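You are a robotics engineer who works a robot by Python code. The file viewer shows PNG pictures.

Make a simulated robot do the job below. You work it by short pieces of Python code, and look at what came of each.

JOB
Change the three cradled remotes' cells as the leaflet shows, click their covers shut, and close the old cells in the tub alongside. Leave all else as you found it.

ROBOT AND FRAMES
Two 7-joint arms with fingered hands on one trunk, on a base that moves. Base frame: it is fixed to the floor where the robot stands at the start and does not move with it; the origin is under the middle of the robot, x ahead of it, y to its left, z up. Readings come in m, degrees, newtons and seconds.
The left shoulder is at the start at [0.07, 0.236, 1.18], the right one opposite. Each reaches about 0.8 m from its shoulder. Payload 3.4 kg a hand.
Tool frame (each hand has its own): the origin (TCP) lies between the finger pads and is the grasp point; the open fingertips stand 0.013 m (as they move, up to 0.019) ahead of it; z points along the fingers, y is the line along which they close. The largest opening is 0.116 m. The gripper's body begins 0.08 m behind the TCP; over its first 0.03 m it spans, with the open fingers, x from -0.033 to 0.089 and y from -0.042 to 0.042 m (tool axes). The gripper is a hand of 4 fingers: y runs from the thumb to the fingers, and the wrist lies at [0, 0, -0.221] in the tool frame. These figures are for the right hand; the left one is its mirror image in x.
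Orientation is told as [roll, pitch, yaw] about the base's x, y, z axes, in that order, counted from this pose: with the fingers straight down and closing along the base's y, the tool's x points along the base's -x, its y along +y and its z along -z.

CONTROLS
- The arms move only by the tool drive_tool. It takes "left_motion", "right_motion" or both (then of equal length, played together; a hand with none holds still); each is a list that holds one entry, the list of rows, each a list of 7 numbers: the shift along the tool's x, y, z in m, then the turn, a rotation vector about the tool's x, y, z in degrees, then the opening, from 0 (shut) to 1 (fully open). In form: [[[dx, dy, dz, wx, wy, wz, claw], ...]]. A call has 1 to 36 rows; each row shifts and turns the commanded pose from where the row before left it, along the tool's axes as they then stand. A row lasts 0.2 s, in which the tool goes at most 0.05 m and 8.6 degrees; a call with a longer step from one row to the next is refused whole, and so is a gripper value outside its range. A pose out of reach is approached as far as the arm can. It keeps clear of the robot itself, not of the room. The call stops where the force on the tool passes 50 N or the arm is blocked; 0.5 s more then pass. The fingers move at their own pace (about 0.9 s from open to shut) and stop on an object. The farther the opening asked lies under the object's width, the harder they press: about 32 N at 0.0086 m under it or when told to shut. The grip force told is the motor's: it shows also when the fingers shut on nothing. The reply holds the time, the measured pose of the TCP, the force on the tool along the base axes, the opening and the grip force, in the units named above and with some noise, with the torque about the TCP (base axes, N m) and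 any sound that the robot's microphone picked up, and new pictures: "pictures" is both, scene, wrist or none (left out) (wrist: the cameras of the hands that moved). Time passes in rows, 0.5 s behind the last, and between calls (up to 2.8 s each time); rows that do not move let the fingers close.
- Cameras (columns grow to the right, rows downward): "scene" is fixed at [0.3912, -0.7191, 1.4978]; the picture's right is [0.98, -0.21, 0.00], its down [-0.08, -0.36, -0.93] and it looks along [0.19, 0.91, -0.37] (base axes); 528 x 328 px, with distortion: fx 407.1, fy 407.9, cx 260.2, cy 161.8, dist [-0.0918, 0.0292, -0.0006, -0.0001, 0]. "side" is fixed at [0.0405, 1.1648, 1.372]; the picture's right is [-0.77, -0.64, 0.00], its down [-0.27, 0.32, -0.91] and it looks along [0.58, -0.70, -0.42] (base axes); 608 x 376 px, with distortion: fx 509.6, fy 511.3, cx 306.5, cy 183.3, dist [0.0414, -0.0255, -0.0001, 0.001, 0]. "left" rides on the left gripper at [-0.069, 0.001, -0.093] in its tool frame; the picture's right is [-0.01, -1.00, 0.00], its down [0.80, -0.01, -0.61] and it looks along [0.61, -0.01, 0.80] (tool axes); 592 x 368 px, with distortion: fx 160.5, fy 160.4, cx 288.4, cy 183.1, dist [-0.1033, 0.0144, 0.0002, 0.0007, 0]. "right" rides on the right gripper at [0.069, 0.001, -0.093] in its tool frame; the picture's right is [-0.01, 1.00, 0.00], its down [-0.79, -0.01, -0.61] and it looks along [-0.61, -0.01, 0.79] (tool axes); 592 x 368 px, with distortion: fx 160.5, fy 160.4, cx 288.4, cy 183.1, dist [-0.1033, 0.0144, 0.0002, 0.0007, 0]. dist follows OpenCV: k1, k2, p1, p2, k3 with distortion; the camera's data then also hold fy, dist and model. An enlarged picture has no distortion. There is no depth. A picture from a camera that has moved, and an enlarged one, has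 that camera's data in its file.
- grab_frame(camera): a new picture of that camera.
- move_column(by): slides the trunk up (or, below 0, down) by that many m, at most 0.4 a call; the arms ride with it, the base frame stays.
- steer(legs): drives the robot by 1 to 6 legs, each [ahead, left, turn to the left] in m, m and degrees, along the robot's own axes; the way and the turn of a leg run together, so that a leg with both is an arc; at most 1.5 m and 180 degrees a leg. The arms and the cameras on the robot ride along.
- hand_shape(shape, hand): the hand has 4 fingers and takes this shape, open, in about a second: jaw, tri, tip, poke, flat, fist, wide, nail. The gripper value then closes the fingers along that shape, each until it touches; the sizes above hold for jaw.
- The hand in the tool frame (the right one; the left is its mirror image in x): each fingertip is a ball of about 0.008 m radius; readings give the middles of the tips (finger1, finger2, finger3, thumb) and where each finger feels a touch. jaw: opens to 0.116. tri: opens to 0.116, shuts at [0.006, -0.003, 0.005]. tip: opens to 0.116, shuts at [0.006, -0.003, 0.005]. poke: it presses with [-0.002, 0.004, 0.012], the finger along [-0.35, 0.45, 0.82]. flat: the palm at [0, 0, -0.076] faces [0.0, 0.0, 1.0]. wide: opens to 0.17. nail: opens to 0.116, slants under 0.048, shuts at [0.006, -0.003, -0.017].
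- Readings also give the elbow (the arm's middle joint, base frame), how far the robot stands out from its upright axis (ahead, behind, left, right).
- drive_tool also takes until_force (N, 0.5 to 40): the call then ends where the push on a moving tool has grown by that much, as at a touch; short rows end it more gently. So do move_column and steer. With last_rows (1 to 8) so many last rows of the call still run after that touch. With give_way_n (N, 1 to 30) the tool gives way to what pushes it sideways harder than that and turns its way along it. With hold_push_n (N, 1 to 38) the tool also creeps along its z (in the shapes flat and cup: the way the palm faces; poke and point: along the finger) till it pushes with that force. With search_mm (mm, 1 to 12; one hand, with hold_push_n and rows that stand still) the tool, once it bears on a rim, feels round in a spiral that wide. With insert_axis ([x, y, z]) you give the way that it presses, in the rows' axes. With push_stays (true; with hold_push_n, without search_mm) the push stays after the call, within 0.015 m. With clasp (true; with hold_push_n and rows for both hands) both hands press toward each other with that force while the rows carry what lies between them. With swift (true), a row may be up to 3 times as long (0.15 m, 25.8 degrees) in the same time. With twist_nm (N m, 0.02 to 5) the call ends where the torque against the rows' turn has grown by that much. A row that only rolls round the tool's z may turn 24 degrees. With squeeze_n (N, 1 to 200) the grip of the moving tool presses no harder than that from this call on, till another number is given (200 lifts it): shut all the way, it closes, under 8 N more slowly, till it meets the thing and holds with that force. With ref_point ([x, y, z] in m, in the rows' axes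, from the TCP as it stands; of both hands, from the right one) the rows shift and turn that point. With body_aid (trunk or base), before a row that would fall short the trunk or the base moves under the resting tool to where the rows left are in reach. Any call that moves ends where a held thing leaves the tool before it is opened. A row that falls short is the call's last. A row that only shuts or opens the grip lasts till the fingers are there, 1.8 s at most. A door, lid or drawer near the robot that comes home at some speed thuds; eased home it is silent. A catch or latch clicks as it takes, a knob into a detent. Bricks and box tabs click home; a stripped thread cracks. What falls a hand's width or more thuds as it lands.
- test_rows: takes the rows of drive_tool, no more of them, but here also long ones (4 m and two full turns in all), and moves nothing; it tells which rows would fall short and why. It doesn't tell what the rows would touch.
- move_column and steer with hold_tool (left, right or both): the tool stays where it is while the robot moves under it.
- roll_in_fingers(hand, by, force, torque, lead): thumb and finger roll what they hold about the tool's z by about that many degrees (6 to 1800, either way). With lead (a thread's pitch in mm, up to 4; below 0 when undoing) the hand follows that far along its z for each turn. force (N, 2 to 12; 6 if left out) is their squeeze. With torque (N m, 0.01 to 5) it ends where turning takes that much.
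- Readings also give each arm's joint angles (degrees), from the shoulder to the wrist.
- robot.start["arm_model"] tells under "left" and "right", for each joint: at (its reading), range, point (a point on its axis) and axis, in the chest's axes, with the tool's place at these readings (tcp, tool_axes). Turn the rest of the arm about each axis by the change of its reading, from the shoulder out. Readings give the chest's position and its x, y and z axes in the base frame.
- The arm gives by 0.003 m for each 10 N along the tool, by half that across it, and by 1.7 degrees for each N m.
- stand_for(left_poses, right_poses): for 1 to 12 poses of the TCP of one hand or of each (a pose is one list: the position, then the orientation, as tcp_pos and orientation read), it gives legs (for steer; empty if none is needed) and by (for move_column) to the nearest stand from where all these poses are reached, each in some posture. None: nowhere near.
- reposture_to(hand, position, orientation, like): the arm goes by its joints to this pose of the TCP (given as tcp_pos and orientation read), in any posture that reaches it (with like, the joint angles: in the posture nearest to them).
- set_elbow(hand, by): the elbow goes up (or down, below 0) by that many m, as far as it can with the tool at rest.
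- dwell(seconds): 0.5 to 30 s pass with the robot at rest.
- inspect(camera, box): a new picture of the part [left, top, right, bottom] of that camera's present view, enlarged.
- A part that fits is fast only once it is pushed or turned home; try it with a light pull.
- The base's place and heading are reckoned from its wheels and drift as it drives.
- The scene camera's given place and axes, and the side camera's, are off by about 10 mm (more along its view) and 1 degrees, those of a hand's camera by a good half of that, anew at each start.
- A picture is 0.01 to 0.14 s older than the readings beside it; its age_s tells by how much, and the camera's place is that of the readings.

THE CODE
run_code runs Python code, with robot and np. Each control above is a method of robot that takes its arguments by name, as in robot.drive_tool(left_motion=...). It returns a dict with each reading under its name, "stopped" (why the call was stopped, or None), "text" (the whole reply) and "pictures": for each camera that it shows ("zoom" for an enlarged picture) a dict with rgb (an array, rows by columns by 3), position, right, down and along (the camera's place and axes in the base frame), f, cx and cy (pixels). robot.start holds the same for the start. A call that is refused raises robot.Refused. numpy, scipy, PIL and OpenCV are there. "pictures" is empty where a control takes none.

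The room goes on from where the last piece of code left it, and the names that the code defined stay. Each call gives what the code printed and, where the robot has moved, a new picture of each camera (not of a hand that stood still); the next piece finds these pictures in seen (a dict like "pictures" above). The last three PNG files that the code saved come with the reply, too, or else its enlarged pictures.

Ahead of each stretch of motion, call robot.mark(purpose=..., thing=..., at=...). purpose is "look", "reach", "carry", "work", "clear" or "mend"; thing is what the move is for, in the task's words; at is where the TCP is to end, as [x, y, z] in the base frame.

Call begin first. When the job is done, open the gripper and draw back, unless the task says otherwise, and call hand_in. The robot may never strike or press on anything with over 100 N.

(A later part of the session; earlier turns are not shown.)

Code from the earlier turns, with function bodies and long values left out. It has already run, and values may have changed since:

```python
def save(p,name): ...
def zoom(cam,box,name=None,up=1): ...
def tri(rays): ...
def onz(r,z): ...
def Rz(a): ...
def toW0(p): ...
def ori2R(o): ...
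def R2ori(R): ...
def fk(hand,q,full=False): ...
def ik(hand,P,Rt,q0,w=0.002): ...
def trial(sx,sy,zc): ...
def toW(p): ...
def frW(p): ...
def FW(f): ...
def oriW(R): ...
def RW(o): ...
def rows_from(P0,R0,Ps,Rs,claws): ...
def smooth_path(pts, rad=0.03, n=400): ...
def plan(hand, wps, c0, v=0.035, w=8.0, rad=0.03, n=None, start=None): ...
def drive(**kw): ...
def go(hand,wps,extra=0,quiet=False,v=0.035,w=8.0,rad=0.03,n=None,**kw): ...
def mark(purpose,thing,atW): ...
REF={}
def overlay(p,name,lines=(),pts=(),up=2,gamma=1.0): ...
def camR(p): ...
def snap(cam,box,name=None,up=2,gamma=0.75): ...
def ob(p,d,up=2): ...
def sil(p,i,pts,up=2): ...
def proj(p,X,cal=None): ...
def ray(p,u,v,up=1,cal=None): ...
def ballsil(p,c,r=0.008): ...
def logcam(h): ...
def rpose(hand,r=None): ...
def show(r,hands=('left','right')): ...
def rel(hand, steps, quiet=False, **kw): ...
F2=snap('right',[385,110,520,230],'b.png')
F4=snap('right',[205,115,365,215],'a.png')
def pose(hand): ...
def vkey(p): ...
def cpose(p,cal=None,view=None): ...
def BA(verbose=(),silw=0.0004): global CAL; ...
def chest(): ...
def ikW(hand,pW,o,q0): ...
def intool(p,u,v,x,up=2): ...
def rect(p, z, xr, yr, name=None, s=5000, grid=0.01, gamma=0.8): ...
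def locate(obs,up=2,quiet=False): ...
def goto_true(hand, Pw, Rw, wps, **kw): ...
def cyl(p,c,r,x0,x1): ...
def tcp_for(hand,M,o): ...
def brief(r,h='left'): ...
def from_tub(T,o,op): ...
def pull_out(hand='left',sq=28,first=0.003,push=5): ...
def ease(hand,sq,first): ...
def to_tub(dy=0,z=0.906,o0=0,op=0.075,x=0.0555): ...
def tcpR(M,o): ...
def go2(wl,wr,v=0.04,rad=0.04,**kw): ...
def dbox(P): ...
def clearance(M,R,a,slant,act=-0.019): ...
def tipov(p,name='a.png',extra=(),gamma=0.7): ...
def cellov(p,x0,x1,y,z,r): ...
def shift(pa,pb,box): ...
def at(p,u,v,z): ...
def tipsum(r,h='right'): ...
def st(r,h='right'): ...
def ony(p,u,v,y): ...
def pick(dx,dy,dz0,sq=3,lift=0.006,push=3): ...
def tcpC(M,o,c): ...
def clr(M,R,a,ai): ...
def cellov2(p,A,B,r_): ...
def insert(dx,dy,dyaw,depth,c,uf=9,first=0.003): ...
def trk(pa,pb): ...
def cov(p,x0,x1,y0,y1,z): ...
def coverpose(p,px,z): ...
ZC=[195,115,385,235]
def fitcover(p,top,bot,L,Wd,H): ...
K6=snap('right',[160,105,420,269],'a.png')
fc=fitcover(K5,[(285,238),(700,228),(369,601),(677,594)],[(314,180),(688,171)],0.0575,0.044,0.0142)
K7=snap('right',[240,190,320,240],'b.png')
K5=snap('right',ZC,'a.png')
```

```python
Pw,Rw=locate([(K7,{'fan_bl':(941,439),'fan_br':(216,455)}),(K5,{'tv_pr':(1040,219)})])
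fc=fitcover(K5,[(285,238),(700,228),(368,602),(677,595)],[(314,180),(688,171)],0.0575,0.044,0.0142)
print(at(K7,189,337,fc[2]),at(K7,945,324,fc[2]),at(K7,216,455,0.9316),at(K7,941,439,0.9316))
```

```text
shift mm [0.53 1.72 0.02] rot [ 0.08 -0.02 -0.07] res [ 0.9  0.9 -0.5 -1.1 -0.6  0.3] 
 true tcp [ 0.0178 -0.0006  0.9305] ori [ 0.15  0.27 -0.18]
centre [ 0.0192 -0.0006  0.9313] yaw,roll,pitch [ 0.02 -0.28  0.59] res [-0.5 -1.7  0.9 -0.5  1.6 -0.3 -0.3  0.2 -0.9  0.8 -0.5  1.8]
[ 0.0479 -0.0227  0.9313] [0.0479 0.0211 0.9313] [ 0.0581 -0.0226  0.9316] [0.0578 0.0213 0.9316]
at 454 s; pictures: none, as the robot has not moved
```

```python
mark('work','fan remote cover',(0.0285,-0.001,0.930))
r=rel('right',[(0.002,0.0,0)]*3+[(0.0012,0,0)]*6,quiet=True,until_force=12); st(r)
K7=snap('right',[240,190,320,240],'b.png')
K5=snap('right',ZC,'a.png')
```

```text
t 456.5 [ 0.028  -0.0011  0.9315] [ 0.1  0.4 -0. ] F [-9.4 -0.5  4.8] g 19.9  ['heard: snap']
    act +-27.3 z 4.1 | idle +-27.5 z 4.1 | touch [[22.2, 4.2], [21.9, 4.3], [-22.7, 4.5], [-22.8, 3.8]]
at 457 s; pictures: scene, right, side, b.png, a.png
```

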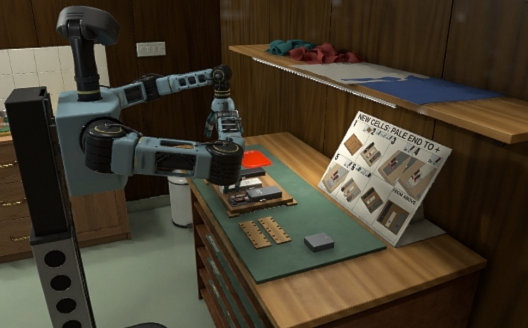

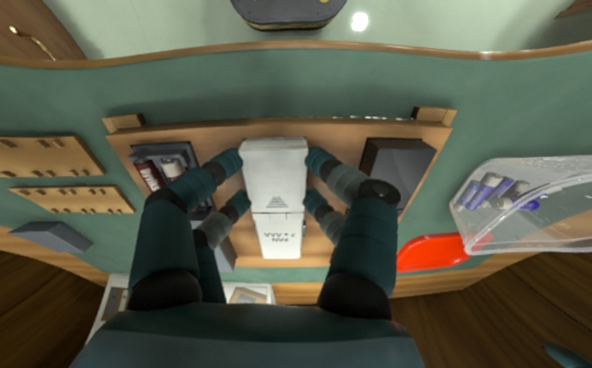

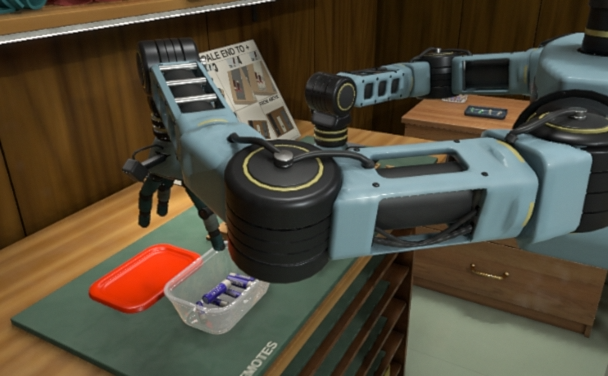

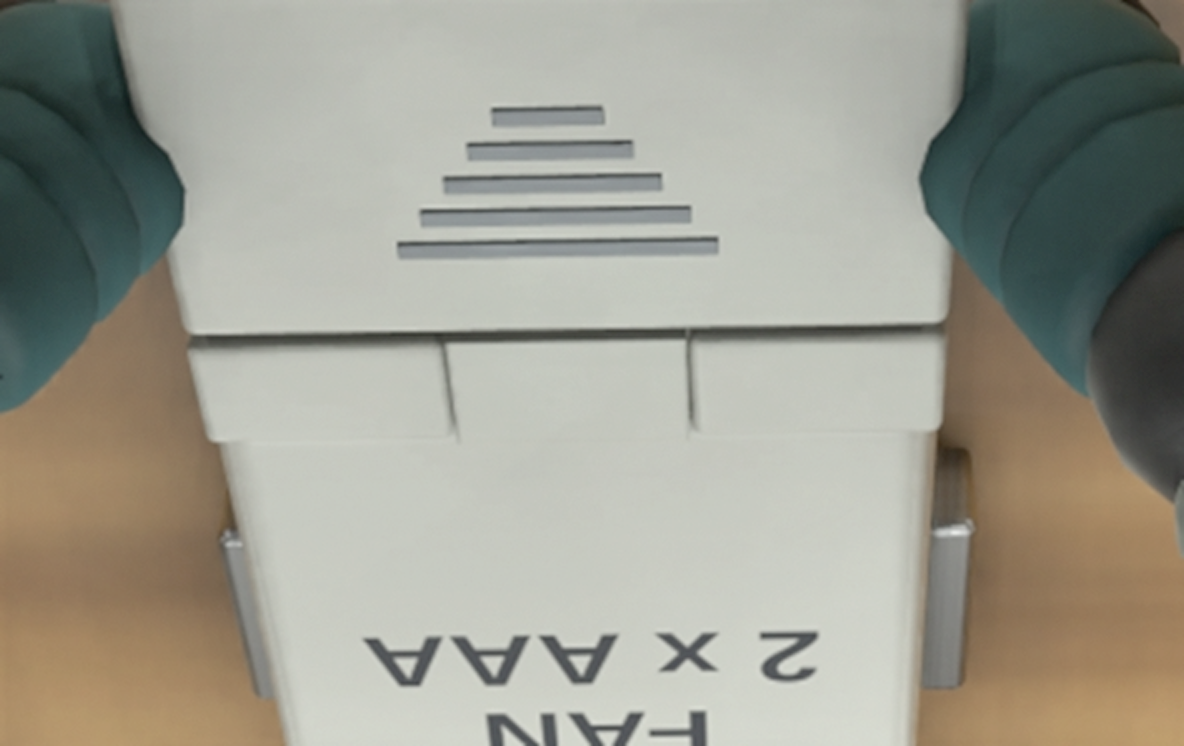

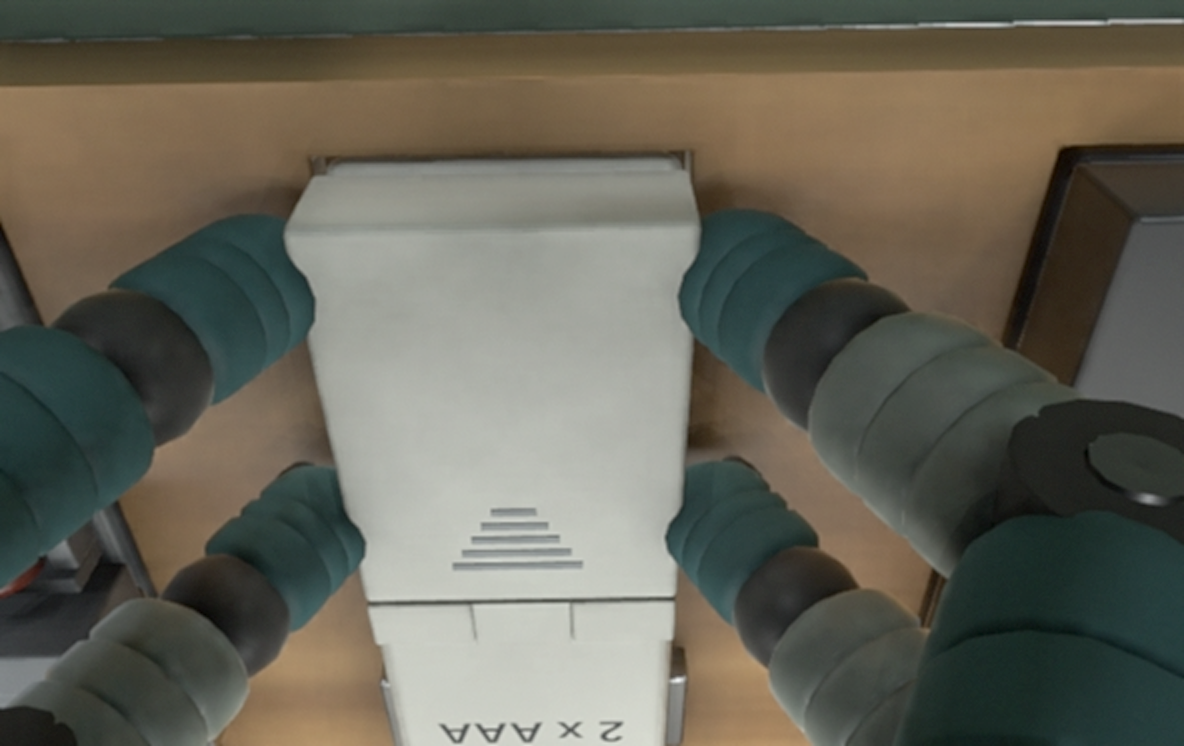

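```python
print(REF.keys())
pics=[(k,v) for k,v in globals().items() if isinstance(v,dict) and 'rgb' in v and 'cam' in v]
print([(k,v['cam'],tuple(toW(v['P']).round(3)) if 'P' in v else None) for k,v in pics])
print(at(K7,187,333,0.9316),at(K7,943,322,0.9316),at(K7,189,347,0.9316),at(K7,943,332,0.9316))
```

```text
.float64(0.092), np.float64(0.931))), ('D2', 'right', (np.float64(0.029), np.float64(0.089), np.float64(0.929))), ('D3', 'right', (np.float64(0.013), np.float64(0.089), np.float64(0.929))), ('D4', 'right', (np.float64(0.009), np.float64(0.089), np.float64(0.951))), ('E1', 'right', (np.float64(0.153), np.float64(-0.202), np.float64(0.906))), ('E2', 'right', (np.float64(0.153), np.float64(-0.202), np.float64(0.906))), ('F1', 'right', (np.float64(0.026), np.float64(-0.002), np.float64(0.957))), ('F2', 'right', (np.float64(0.026), np.float64(-0.002), np.float64(0.957))), ('F3', 'right', (np.float64(0.026), np.float64(-0.002), np.float64(0.957))), ('F4', 'right', (np.float64(0.029), np.float64(-0.001), np.float64(0.93))), ('F5', 'right', (np.float64(0.029), np.float64(-0.002), np.float64(0.929))), ('E3', 'right', (np.float64(0.156), np.float64(-0.286), np.float64(0.906))), ('E4', 'right', (np.float64(0.156), np.float64(-0.286), np.float64(0.906))), ('H1', 'right', (np.float64(0.03), np.float64(-0.089), np.float64(0.959))), ('H2', 'right', (np.float64(0.03), np.float64(-0.089), np.float64(0.959))), ('H3', 'right', (np.float64(0.03), np.float64(-0.089), np.float64(0.959))), ('H4', 'right', (np.float64(0.03), np.float64(-0.089), np.float64(0.959))), ('H5', 'right', (np.float64(0.03), np.float64(-0.089), np.float64(0.959))), ('H6', 'right', (np.float64(0.032), np.float64(-0.09), np.float64(0.93))), ('E5', 'right', (np.float64(0.155), np.float64(-0.374), np.float64(0.907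))), ('E6', 'right', (np.float64(0.155), np.float64(-0.374), np.float64(0.907))), ('S5', 'side', None), ('L1', 'left', (np.float64(-0.088), np.float64(0.379), np.float64(1.075))), ('L2', 'left', (np.float64(-0.088), np.float64(0.379), np.float64(1.075))), ('L3', 'left', (np.float64(-0.088), np.float64(0.379), np.float64(1.075))), ('L4', 'left', (np.float64(0.025), np.float64(0.123), np.float64(1.014))), ('R1', 'right', (np.float64(0.021), np.float64(-0.233), np.float64(1.0))), ('L5', 'left', (np.float64(0.025), np.float64(0.123), np.float64(1.014))), ('L6', 'left', (np.float64(0.025), np.float64(0.123), np.float64(1.014))), ('L7', 'left', (np.float64(0.025), np.float64(0.123), np.float64(1.014))), ('L8', 'left', (np.float64(0.022), np.float64(0.106), np.float64(0.975))), ('L9', 'left', (np.float64(0.022), np.float64(0.106), np.float64(0.975))), ('L10', 'left', (np.float64(0.022), np.float64(0.106), np.float64(0.975))), ('L11', 'left', (np.float64(0.012), np.float64(0.1), np.float64(0.946))), ('L12', 'left', (np.float64(0.012), np.float64(0.1), np.float64(0.946))), ('L13', 'left', (np.float64(0.013), np.float64(0.101), np.float64(0.93))), ('L14', 'left', (np.float64(0.013), np.float64(0.101), np.float64(0.931))), ('L15', 'left', (np.float64(0.01), np.float64(0.098), np.float64(0.933))), ('L16', 'left', (np.float64(0.01), np.float64(0.098), np.float64(0.932))), ('L17', 'left', (np.float64(0.009), np.float64(0.098), np.float64(0.935))), ('L18', 'left', (np.float64(0.011), np.float64(0.098), np.float64(0.928))), ('L19', 'left', (np.float64(0.01), np.float64(0.097), np.float64(0.909))), ('L20', 'left', (np.float64(0.01), np.float64(0.097), np.float64(0.908))), ('L21', 'left', (np.float64(0.011), np.float64(0.098), np.float64(0.916))), ('L22', 'left', (np.float64(0.01), np.float64(0.098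), np.float64(0.91))), ('L23', 'left', (np.float64(0.01), np.float64(0.096), np.float64(0.907))), ('L24', 'left', (np.float64(0.011), np.float64(0.095), np.float64(0.907))), ('L25', 'left', (np.float64(0.01), np.float64(0.096), np.float64(0.911))), ('L26', 'left', (np.float64(0.009), np.float64(0.094), np.float64(0.915))), ('L27', 'left', (np.float64(0.056), np.float64(0.277), np.float64(0.935))), ('L28', 'left', (np.float64(0.058), np.float64(0.275), np.float64(0.902))), ('L29', 'left', (np.float64(0.008), np.float64(0.079), np.float64(0.92))), ('L30', 'left', (np.float64(0.013), np.float64(0.078), np.float64(0.905))), ('L31', 'left', (np.float64(0.012), np.float64(0.078), np.float64(0.913))), ('L32', 'left', (np.float64(0.013), np.float64(0.005), np.float64(0.922))), ('L33', 'left', (np.float64(0.011), np.float64(0.006), np.float64(0.908))), ('L34', 'left', (np.float64(0.01), np.float64(0.004), np.float64(0.919))), ('L35', 'left', (np.float64(0.011), np.float64(-0.012), np.float64(0.923))), ('L36', 'left', (np.float64(0.009), np.float64(-0.012), np.float64(0.914))), ('L37', 'left', (np.float64(0.013), np.float64(-0.082), np.float64(0.93))), ('L38', 'left', (np.float64(0.014), np.float64(-0.084), np.float64(0.91))), ('L39', 'left', (np.float64(0.013), np.float64(-0.083), np.float64(0.908))), ('L40', 'left', (np.float64(0.014), np.float64(-0.083), np.float64(0.921))), ('L41', 'left', (np.float64(0.013), np.float64(-0.106), np.float64(0.927))), ('R2', 'right', (np.float64(0.09), np.float64(-0.261), np.float64(0.926))), ('L42', 'left', (np.float64(0.013), np.float64(-0.103), np.float64(0.912))), ('L45', 'left', (np.float64(0.024), np.float64(0.021), np.float64(0.965))), ('L46', 'left', (np.float64(0.07), np.float64(0.045), np.float64(0.926))), ('L47', 'left', (np.float64(0.069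), np.float64(0.051), np.float64(0.917))), ('L48', 'left', (np.float64(0.066), np.float64(0.048), np.float64(0.917))), ('L49', 'left', (np.float64(0.036), np.float64(0.047), np.float64(0.915))), ('L50', 'left', (np.float64(0.036), np.float64(0.047), np.float64(0.915))), ('L51', 'left', (np.float64(0.08), np.float64(0.031), np.float64(0.962))), ('L52', 'left', (np.float64(0.083), np.float64(0.029), np.float64(0.936))), ('p2', 'side', None), ('pl', 'left', (np.float64(0.111), np.float64(0.289), np.float64(1.021))), ('ps', 'scene', None), ('P1', 'right', (np.float64(0.09), np.float64(-0.261), np.float64(0.887))), ('P2', 'right', (np.float64(0.09), np.float64(-0.261), np.float64(0.887))), ('P3', 'right', (np.float64(0.091), np.float64(-0.26), np.float64(0.893))), ('P4', 'right', (np.float64(0.091), np.float64(-0.26), np.float64(0.893))), ('P5', 'right', (np.float64(0.015), np.float64(0.1), np.float64(0.925))), ('p6', 'right', (np.float64(0.015), np.float64(0.1), np.float64(0.925))), ('pr', 'right', (np.float64(0.015), np.float64(0.1), np.float64(0.925))), ('Q0', 'right', (np.float64(0.03), np.float64(-0.261), np.float64(0.891))), ('Q1', 'right', (np.float64(0.094), np.float64(-0.306), np.float64(0.891))), ('Q2', 'right', (np.float64(0.095), np.float64(-0.307), np.float64(0.897))), ('Q3', 'right', (np.float64(0.041), np.float64(-0.187), np.float64(0.892))), ('Q4', 'right', (np.float64(0.013), np.float64(-0.083), np.float64(0.925))), ('Q5', 'right', (np.float64(0.008), np.float64(-0.01), np.float64(0.93))), ('Q5w', 'right', (np.float64(0.008), np.float64(-0.01), np.float64(0.93))), ('pl2', 'left', (np.float64(0.111), np.float64(0.289), np.float64(1.023))), ('Q6', 'right', (np.float64(0.013), np.float64(-0.083), np.float64(0.909))), ('Q4w', 'right', (np.float64(0.013), np.float64(-0.083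), np.float64(0.925))), ('Q7', 'right', (np.float64(0.01), np.float64(0.096), np.float64(0.91))), ('Q8', 'right', (np.float64(0.013), np.float64(-0.079), np.float64(0.92))), ('ps2', 'scene', None), ('CV1', 'right', (np.float64(0.092), np.float64(-0.308), np.float64(0.903))), ('CV2', 'right', (np.float64(0.092), np.float64(-0.308), np.float64(0.903))), ('CV3', 'scene', None), ('Q7w', 'right', (np.float64(0.013), np.float64(-0.083), np.float64(0.921))), ('K1', 'right', (np.float64(0.155), np.float64(-0.288), np.float64(0.926))), ('K2', 'right', (np.float64(0.153), np.float64(-0.2), np.float64(0.908))), ('K3', 'right', (np.float64(0.02), np.float64(-0.001), np.float64(0.948))), ('K4', 'right', (np.float64(0.02), np.float64(-0.001), np.float64(0.948))), ('K5', 'right', (np.float64(0.028), np.float64(-0.001), np.float64(0.932))), ('K6', 'right', (np.float64(0.018), np.float64(-0.002), np.float64(0.937))), ('K7', 'right', (np.float64(0.028), np.float64(-0.001), np.float64(0.932)))]
[ 0.0592 -0.0232  0.9316] [0.0591 0.0209 0.9316] [ 0.0604 -0.0233  0.9316] [0.0599 0.021  0.9316]
at 457 s; pictures: none, as the robot has not moved
```

```python
overlay(F4,'a.png',up=2,gamma=0.75); overlay(F2,'b.png',up=2,gamma=0.75)
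```

```text
at 457 s; pictures: a.png, b.png
```

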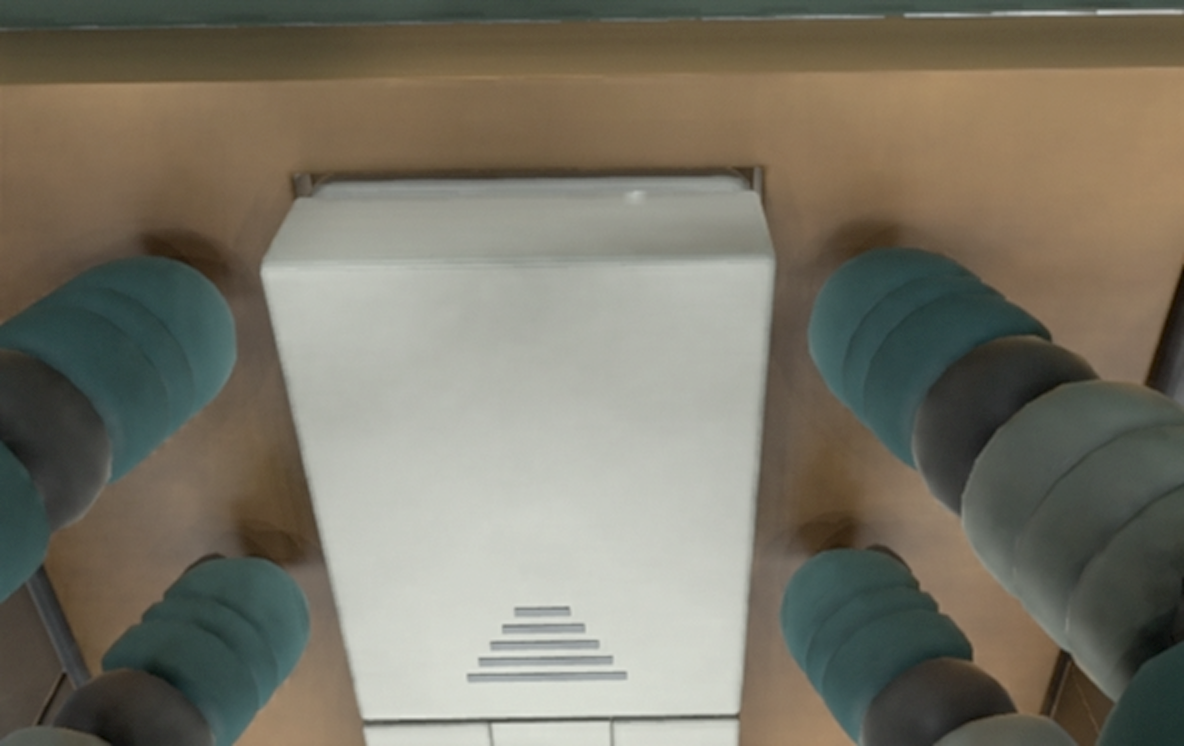

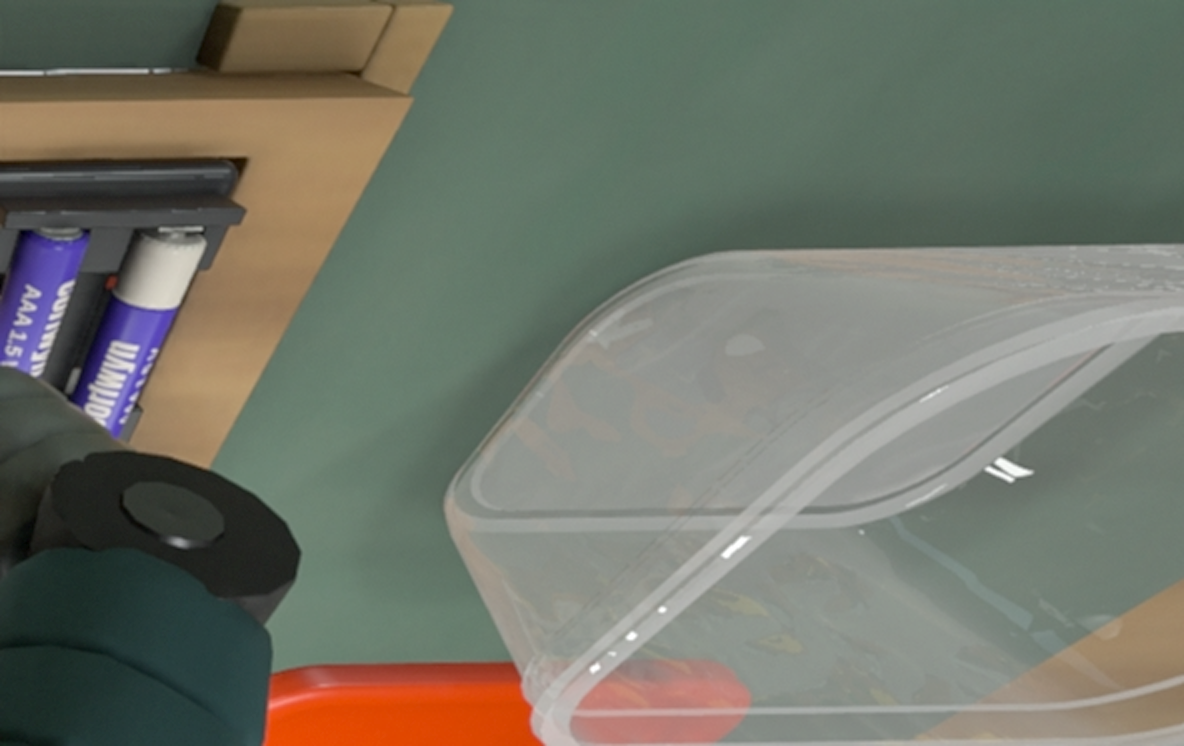

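```python
mark('work','fan remote cover',(0.027,-0.001,0.9305))
r=rel('right',[(-0.0016,0,0.0002),(-0.0016,0,0.0002),(-0.0011,0,0.0001)],quiet=True); st(r)
K7=snap('right',[240,190,320,240],'b.png')
```

```text
t 457.3 [ 0.0277 -0.0011  0.9314] [ 0.2  0.3 -0.1] F [-2.1 -1.1  5.1] g 20.4  []
    act +-27.0 z 3.6 | idle +-27.5 z 4.1 | touch [[21.8, 4.1], [22.1, 3.5], [-22.7, 4.1], [-22.1, 4.0]]
at 457 s; pictures: scene, side, b.png
```

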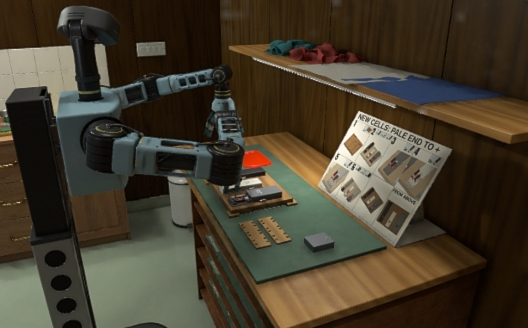

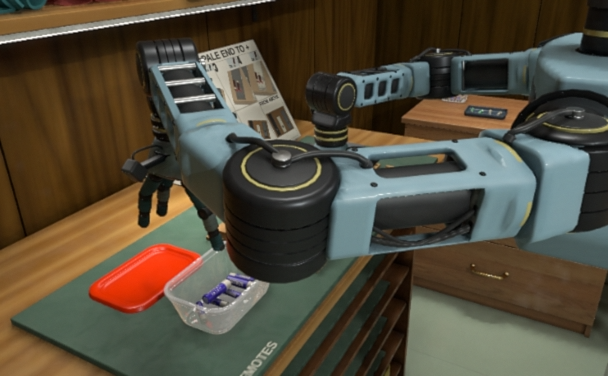

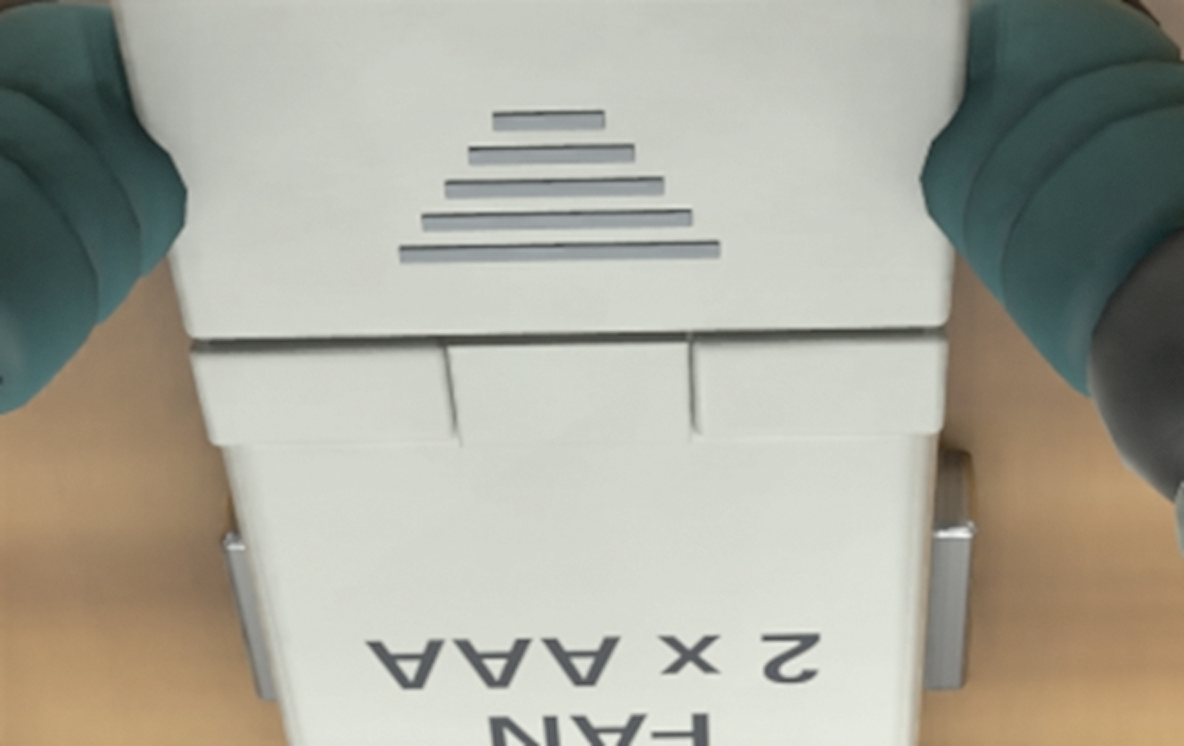

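```python
r=rel('right',[(-0.0013,0,0.0005),(-0.0013,0,0.0005)],quiet=True); st(r)
K7=snap('right',[240,190,320,240],'b.png')
```

```text
t 457.9 [ 0.0263 -0.0011  0.9313] [ 0.2  0.2 -0.1] F [ 4.6 -0.6  1.9] g 20.0  []
    act +-27.0 z 3.6 | idle +-27.5 z 4.1 | touch [[22.6, 3.5], [21.8, 4.4], [-23.8, 4.0], [-23.1, 4.1]]
at 458 s; pictures: scene, side, b.png
```

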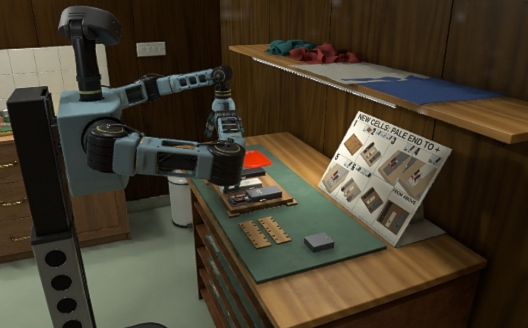

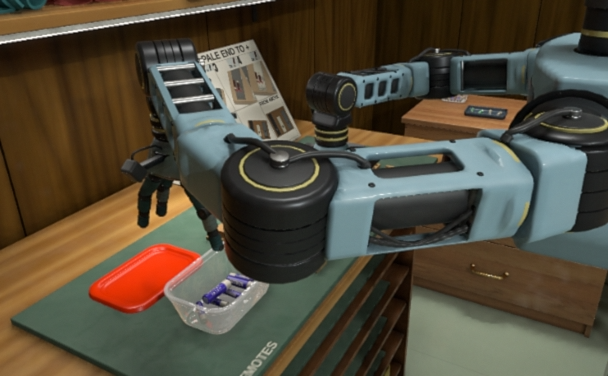

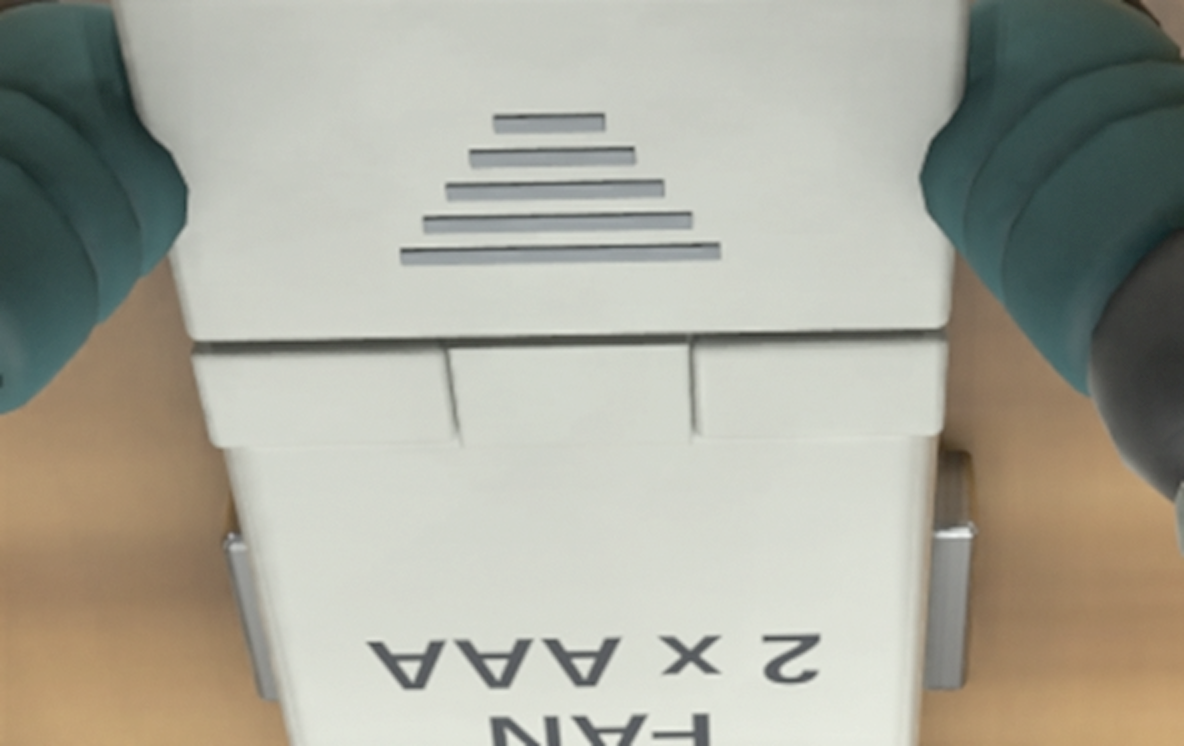

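```python
mark('clear','fan remote cover',(0.028,-0.001,0.96))
r=rel('right',[(0.0016,0,0,0.3),(0,0,0,0.54),(0,0,0.001,0.54),(0,0,0.012,0.54),(0,0,0.018,0.54)],quiet=True); st(r)
mark('reach','speaker remote cover',(0.1545,-0.3747,0.932))
r=go('right',[((0.05,-0.06,0.972),0,0.58),((0.135,-0.31,0.965),0,0.62),((0.1545,-0.3747,0.945),0,0.62),((0.1545,-0.3747,0.932),0,0.62)],quiet=True,extra=1); st(r)
K1=snap('right',ZC,'a.png')
ps=snap('scene',[200,150,380,262],'b.png')
```

```text
t 460.2 [0.0251 0.0001 0.9623] [ 0.2  0.3 -0.1] F [ 0.3 -0.1 -1.2] g 0.2  ['heard: pop']
    act +-39.6 z 4.0 | idle +-39.4 z 4.7 | touch [None, None, None, None]
t 464.3 [ 0.1531 -0.3749  0.931 ] [-0.  -0.1 -0.1] F [0.6 0.3 0.5] g 0.0  []
    act +-42.9 z 4.7 | idle +-42.6 z 5.1 | touch [None, None, None, None]
at 464 s; pictures: scene, right, side, a.png, b.png
```

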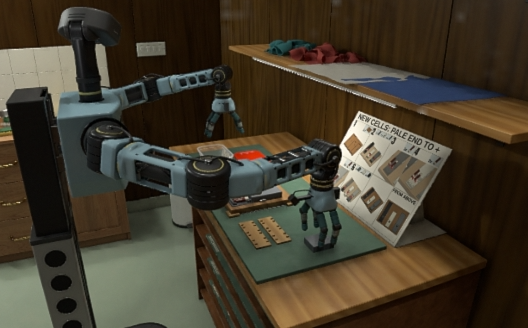

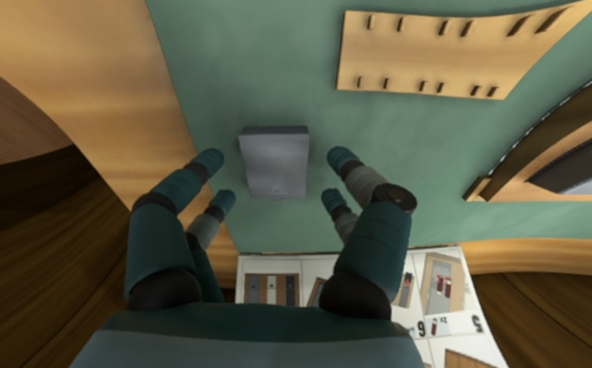

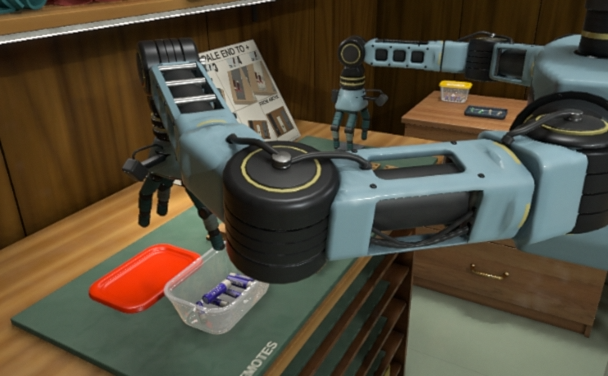

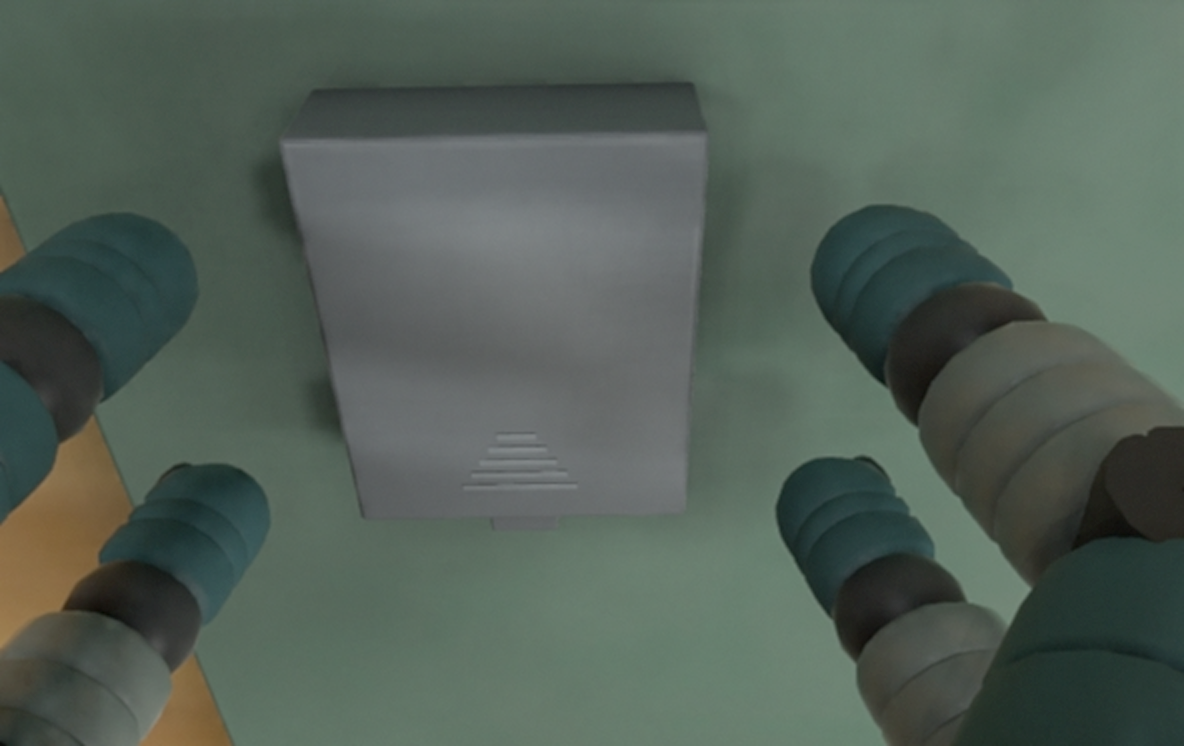

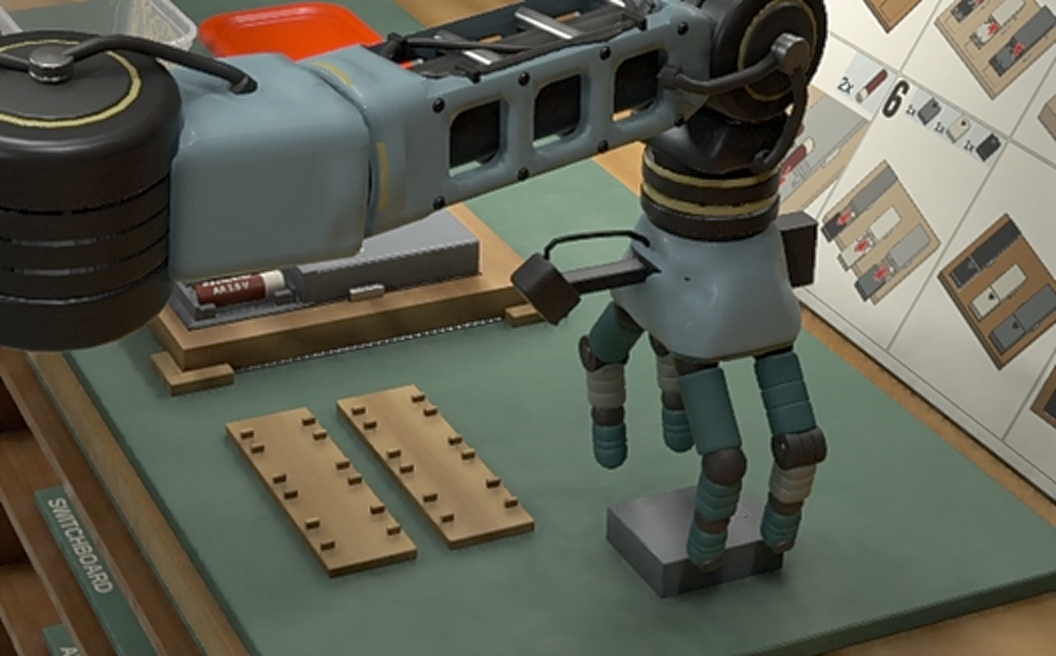

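```python
pl=snap('left',[240,205,330,265],'a.png')
ps=snap('scene',[210,170,310,232],'b.png')
pr=snap('right',[460,110,592,220],'c.png')
```

```text
at 464 s; pictures: a.png, b.png, c.png
```

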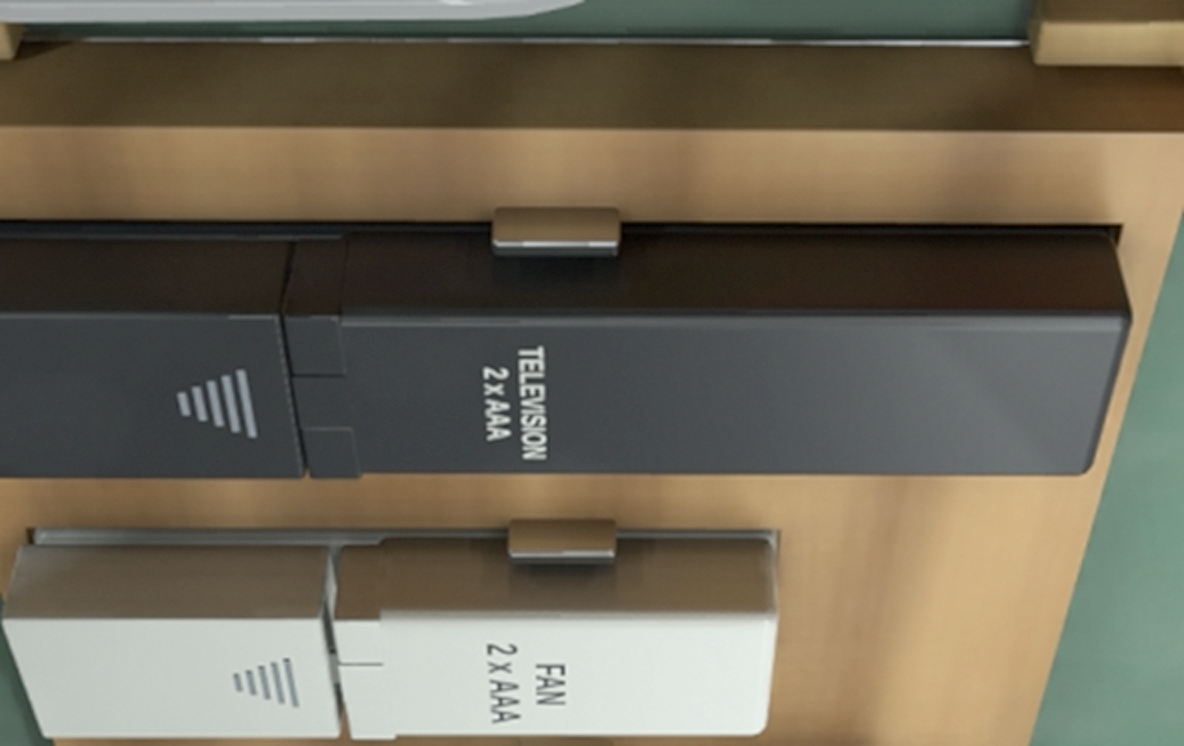

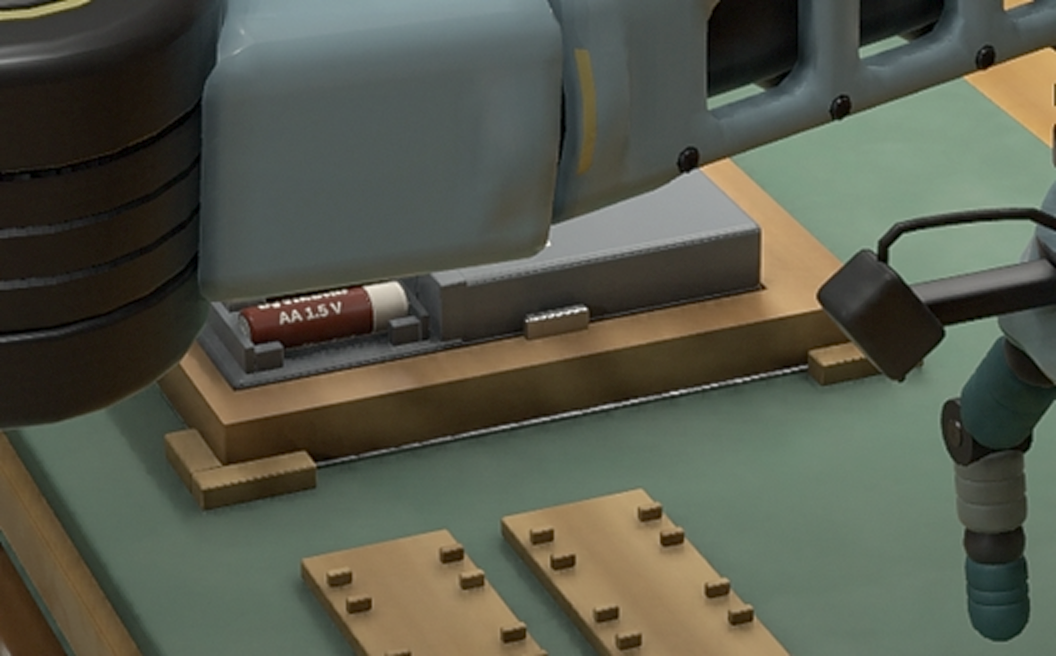

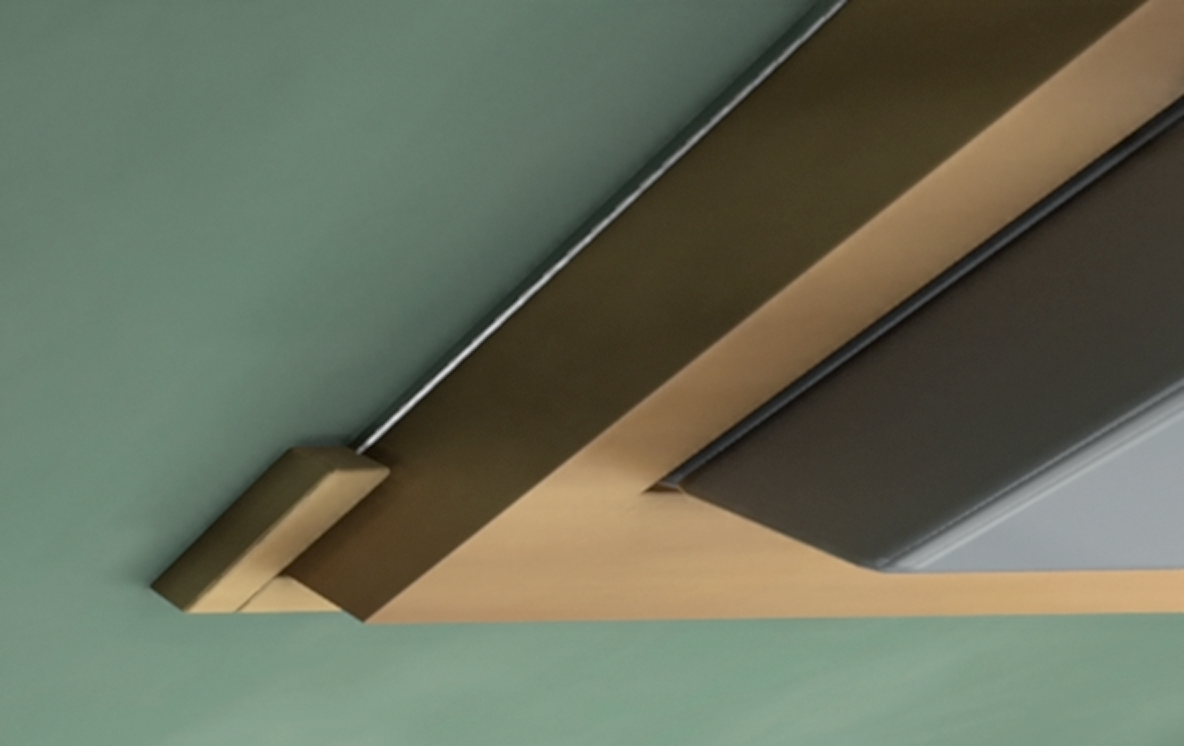

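```python
cpose(K1)
fc=fitcover(K1,[(279,141),(708,131),(362,519),(686,511)],[(313,90),(694,82)],0.063,0.052,0.018)
print(toW(K1['P']),toW(pose('right')[0]), oriW(K1['R']))
```

```text
centre [ 0.1545 -0.3756  0.9119] yaw,roll,pitch [ 0.21 -0.11  0.09] res [ 0.2 -0.7  0.6 -0.2  1.9 -0.6 -1.5  1.2 -1.1  0.5 -0.2 -0.1]
[ 0.153  -0.3746  0.9314] [ 0.1531 -0.3749  0.931 ] [-0.0053 -0.098  -0.1829]
at 464 s; pictures: none, as the robot has not moved
```

```python
mark('reach','speaker remote cover',(0.154,-0.3756,0.909))
r=rel('right',[(0.0004,-0.0005,-0.008,0.6),(0.0004,-0.0005,-0.008,0.58),(0,0,-0.004,0.56),(0,0,-0.0022,0.55),(0,0,0,0.55)],quiet=True,squeeze_n=20); st(r)
r=rel('right',[(0,0,0,0.0)],quiet=True,squeeze_n=20); st(r)
K2=snap('right',ZC,'a.png')
```

```text
t 465.4 [ 0.156  -0.376   0.9074] [ 0.  -0.1 -0.2] F [ 0.4 -0.2 -0.5] g 0.0  []
    act +-39.1 z 5.3 | idle +-39.7 z 4.9 | touch [None, None, None, None]
t 466.9 [ 0.1561 -0.376   0.9073] [ 0.  -0.1 -0.2] F [-0.6  0.6  0.3] g 20.1  []
    act +-30.7 z 4.1 | idle +-31.4 z 3.9 | touch [[27.5, 4.1], [27.6, 4.1], [-25.5, 5.3], [-24.6, 4.0]]
at 467 s; pictures: scene, right, side, a.png
```

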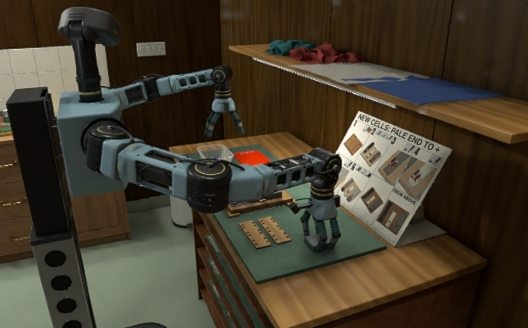

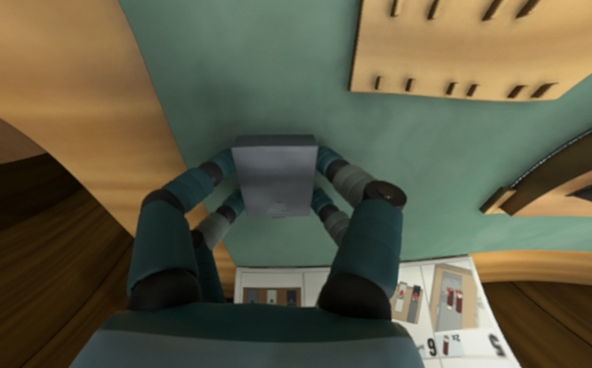

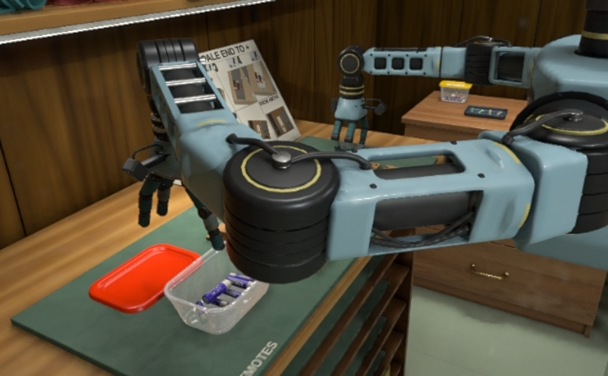

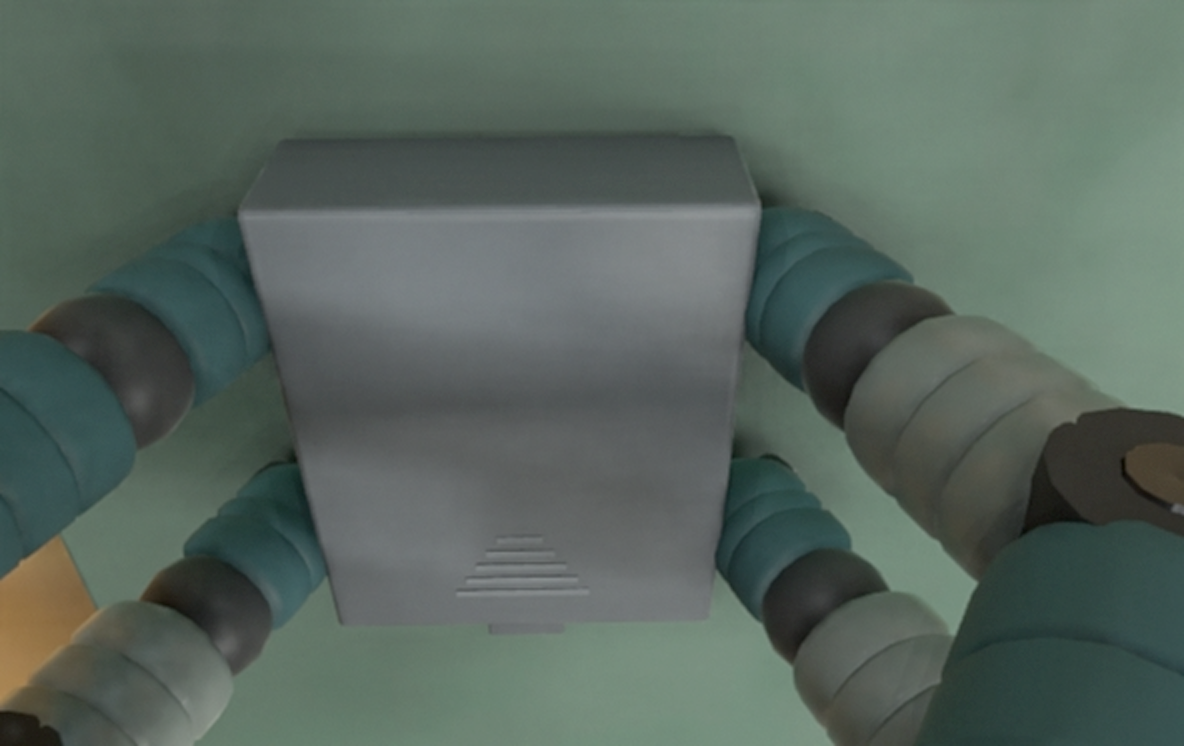

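```python
mark('carry','speaker remote cover',(0.024,-0.0906,0.951))
r=go('right',[((0.155,-0.375,0.945),0,0),((0.12,-0.31,0.965),0,0),((0.03,-0.11,0.967),0,0),((0.024,-0.0906,0.960),0,0),((0.024,-0.0906,0.951),0,0)],quiet=True,extra=1); st(r)
K3=snap('right',ZC,'a.png')
K4=snap('right',[160,105,420,269],'b.png')
K7=snap('right',[240,190,320,240],'c.png')
```

```text
t 470.5 [ 0.0206 -0.0906  0.9522] [-0.2  0.1  0.3] F [-0.4  0.7  0. ] g 20.2  []
    act +-30.7 z 4.1 | idle +-31.4 z 3.9 | touch [[27.2, 4.1], [27.0, 3.7], [-26.5, 3.8], [-24.6, 3.7]]
at 471 s; pictures: scene, right, side, a.png, b.png, c.png
```

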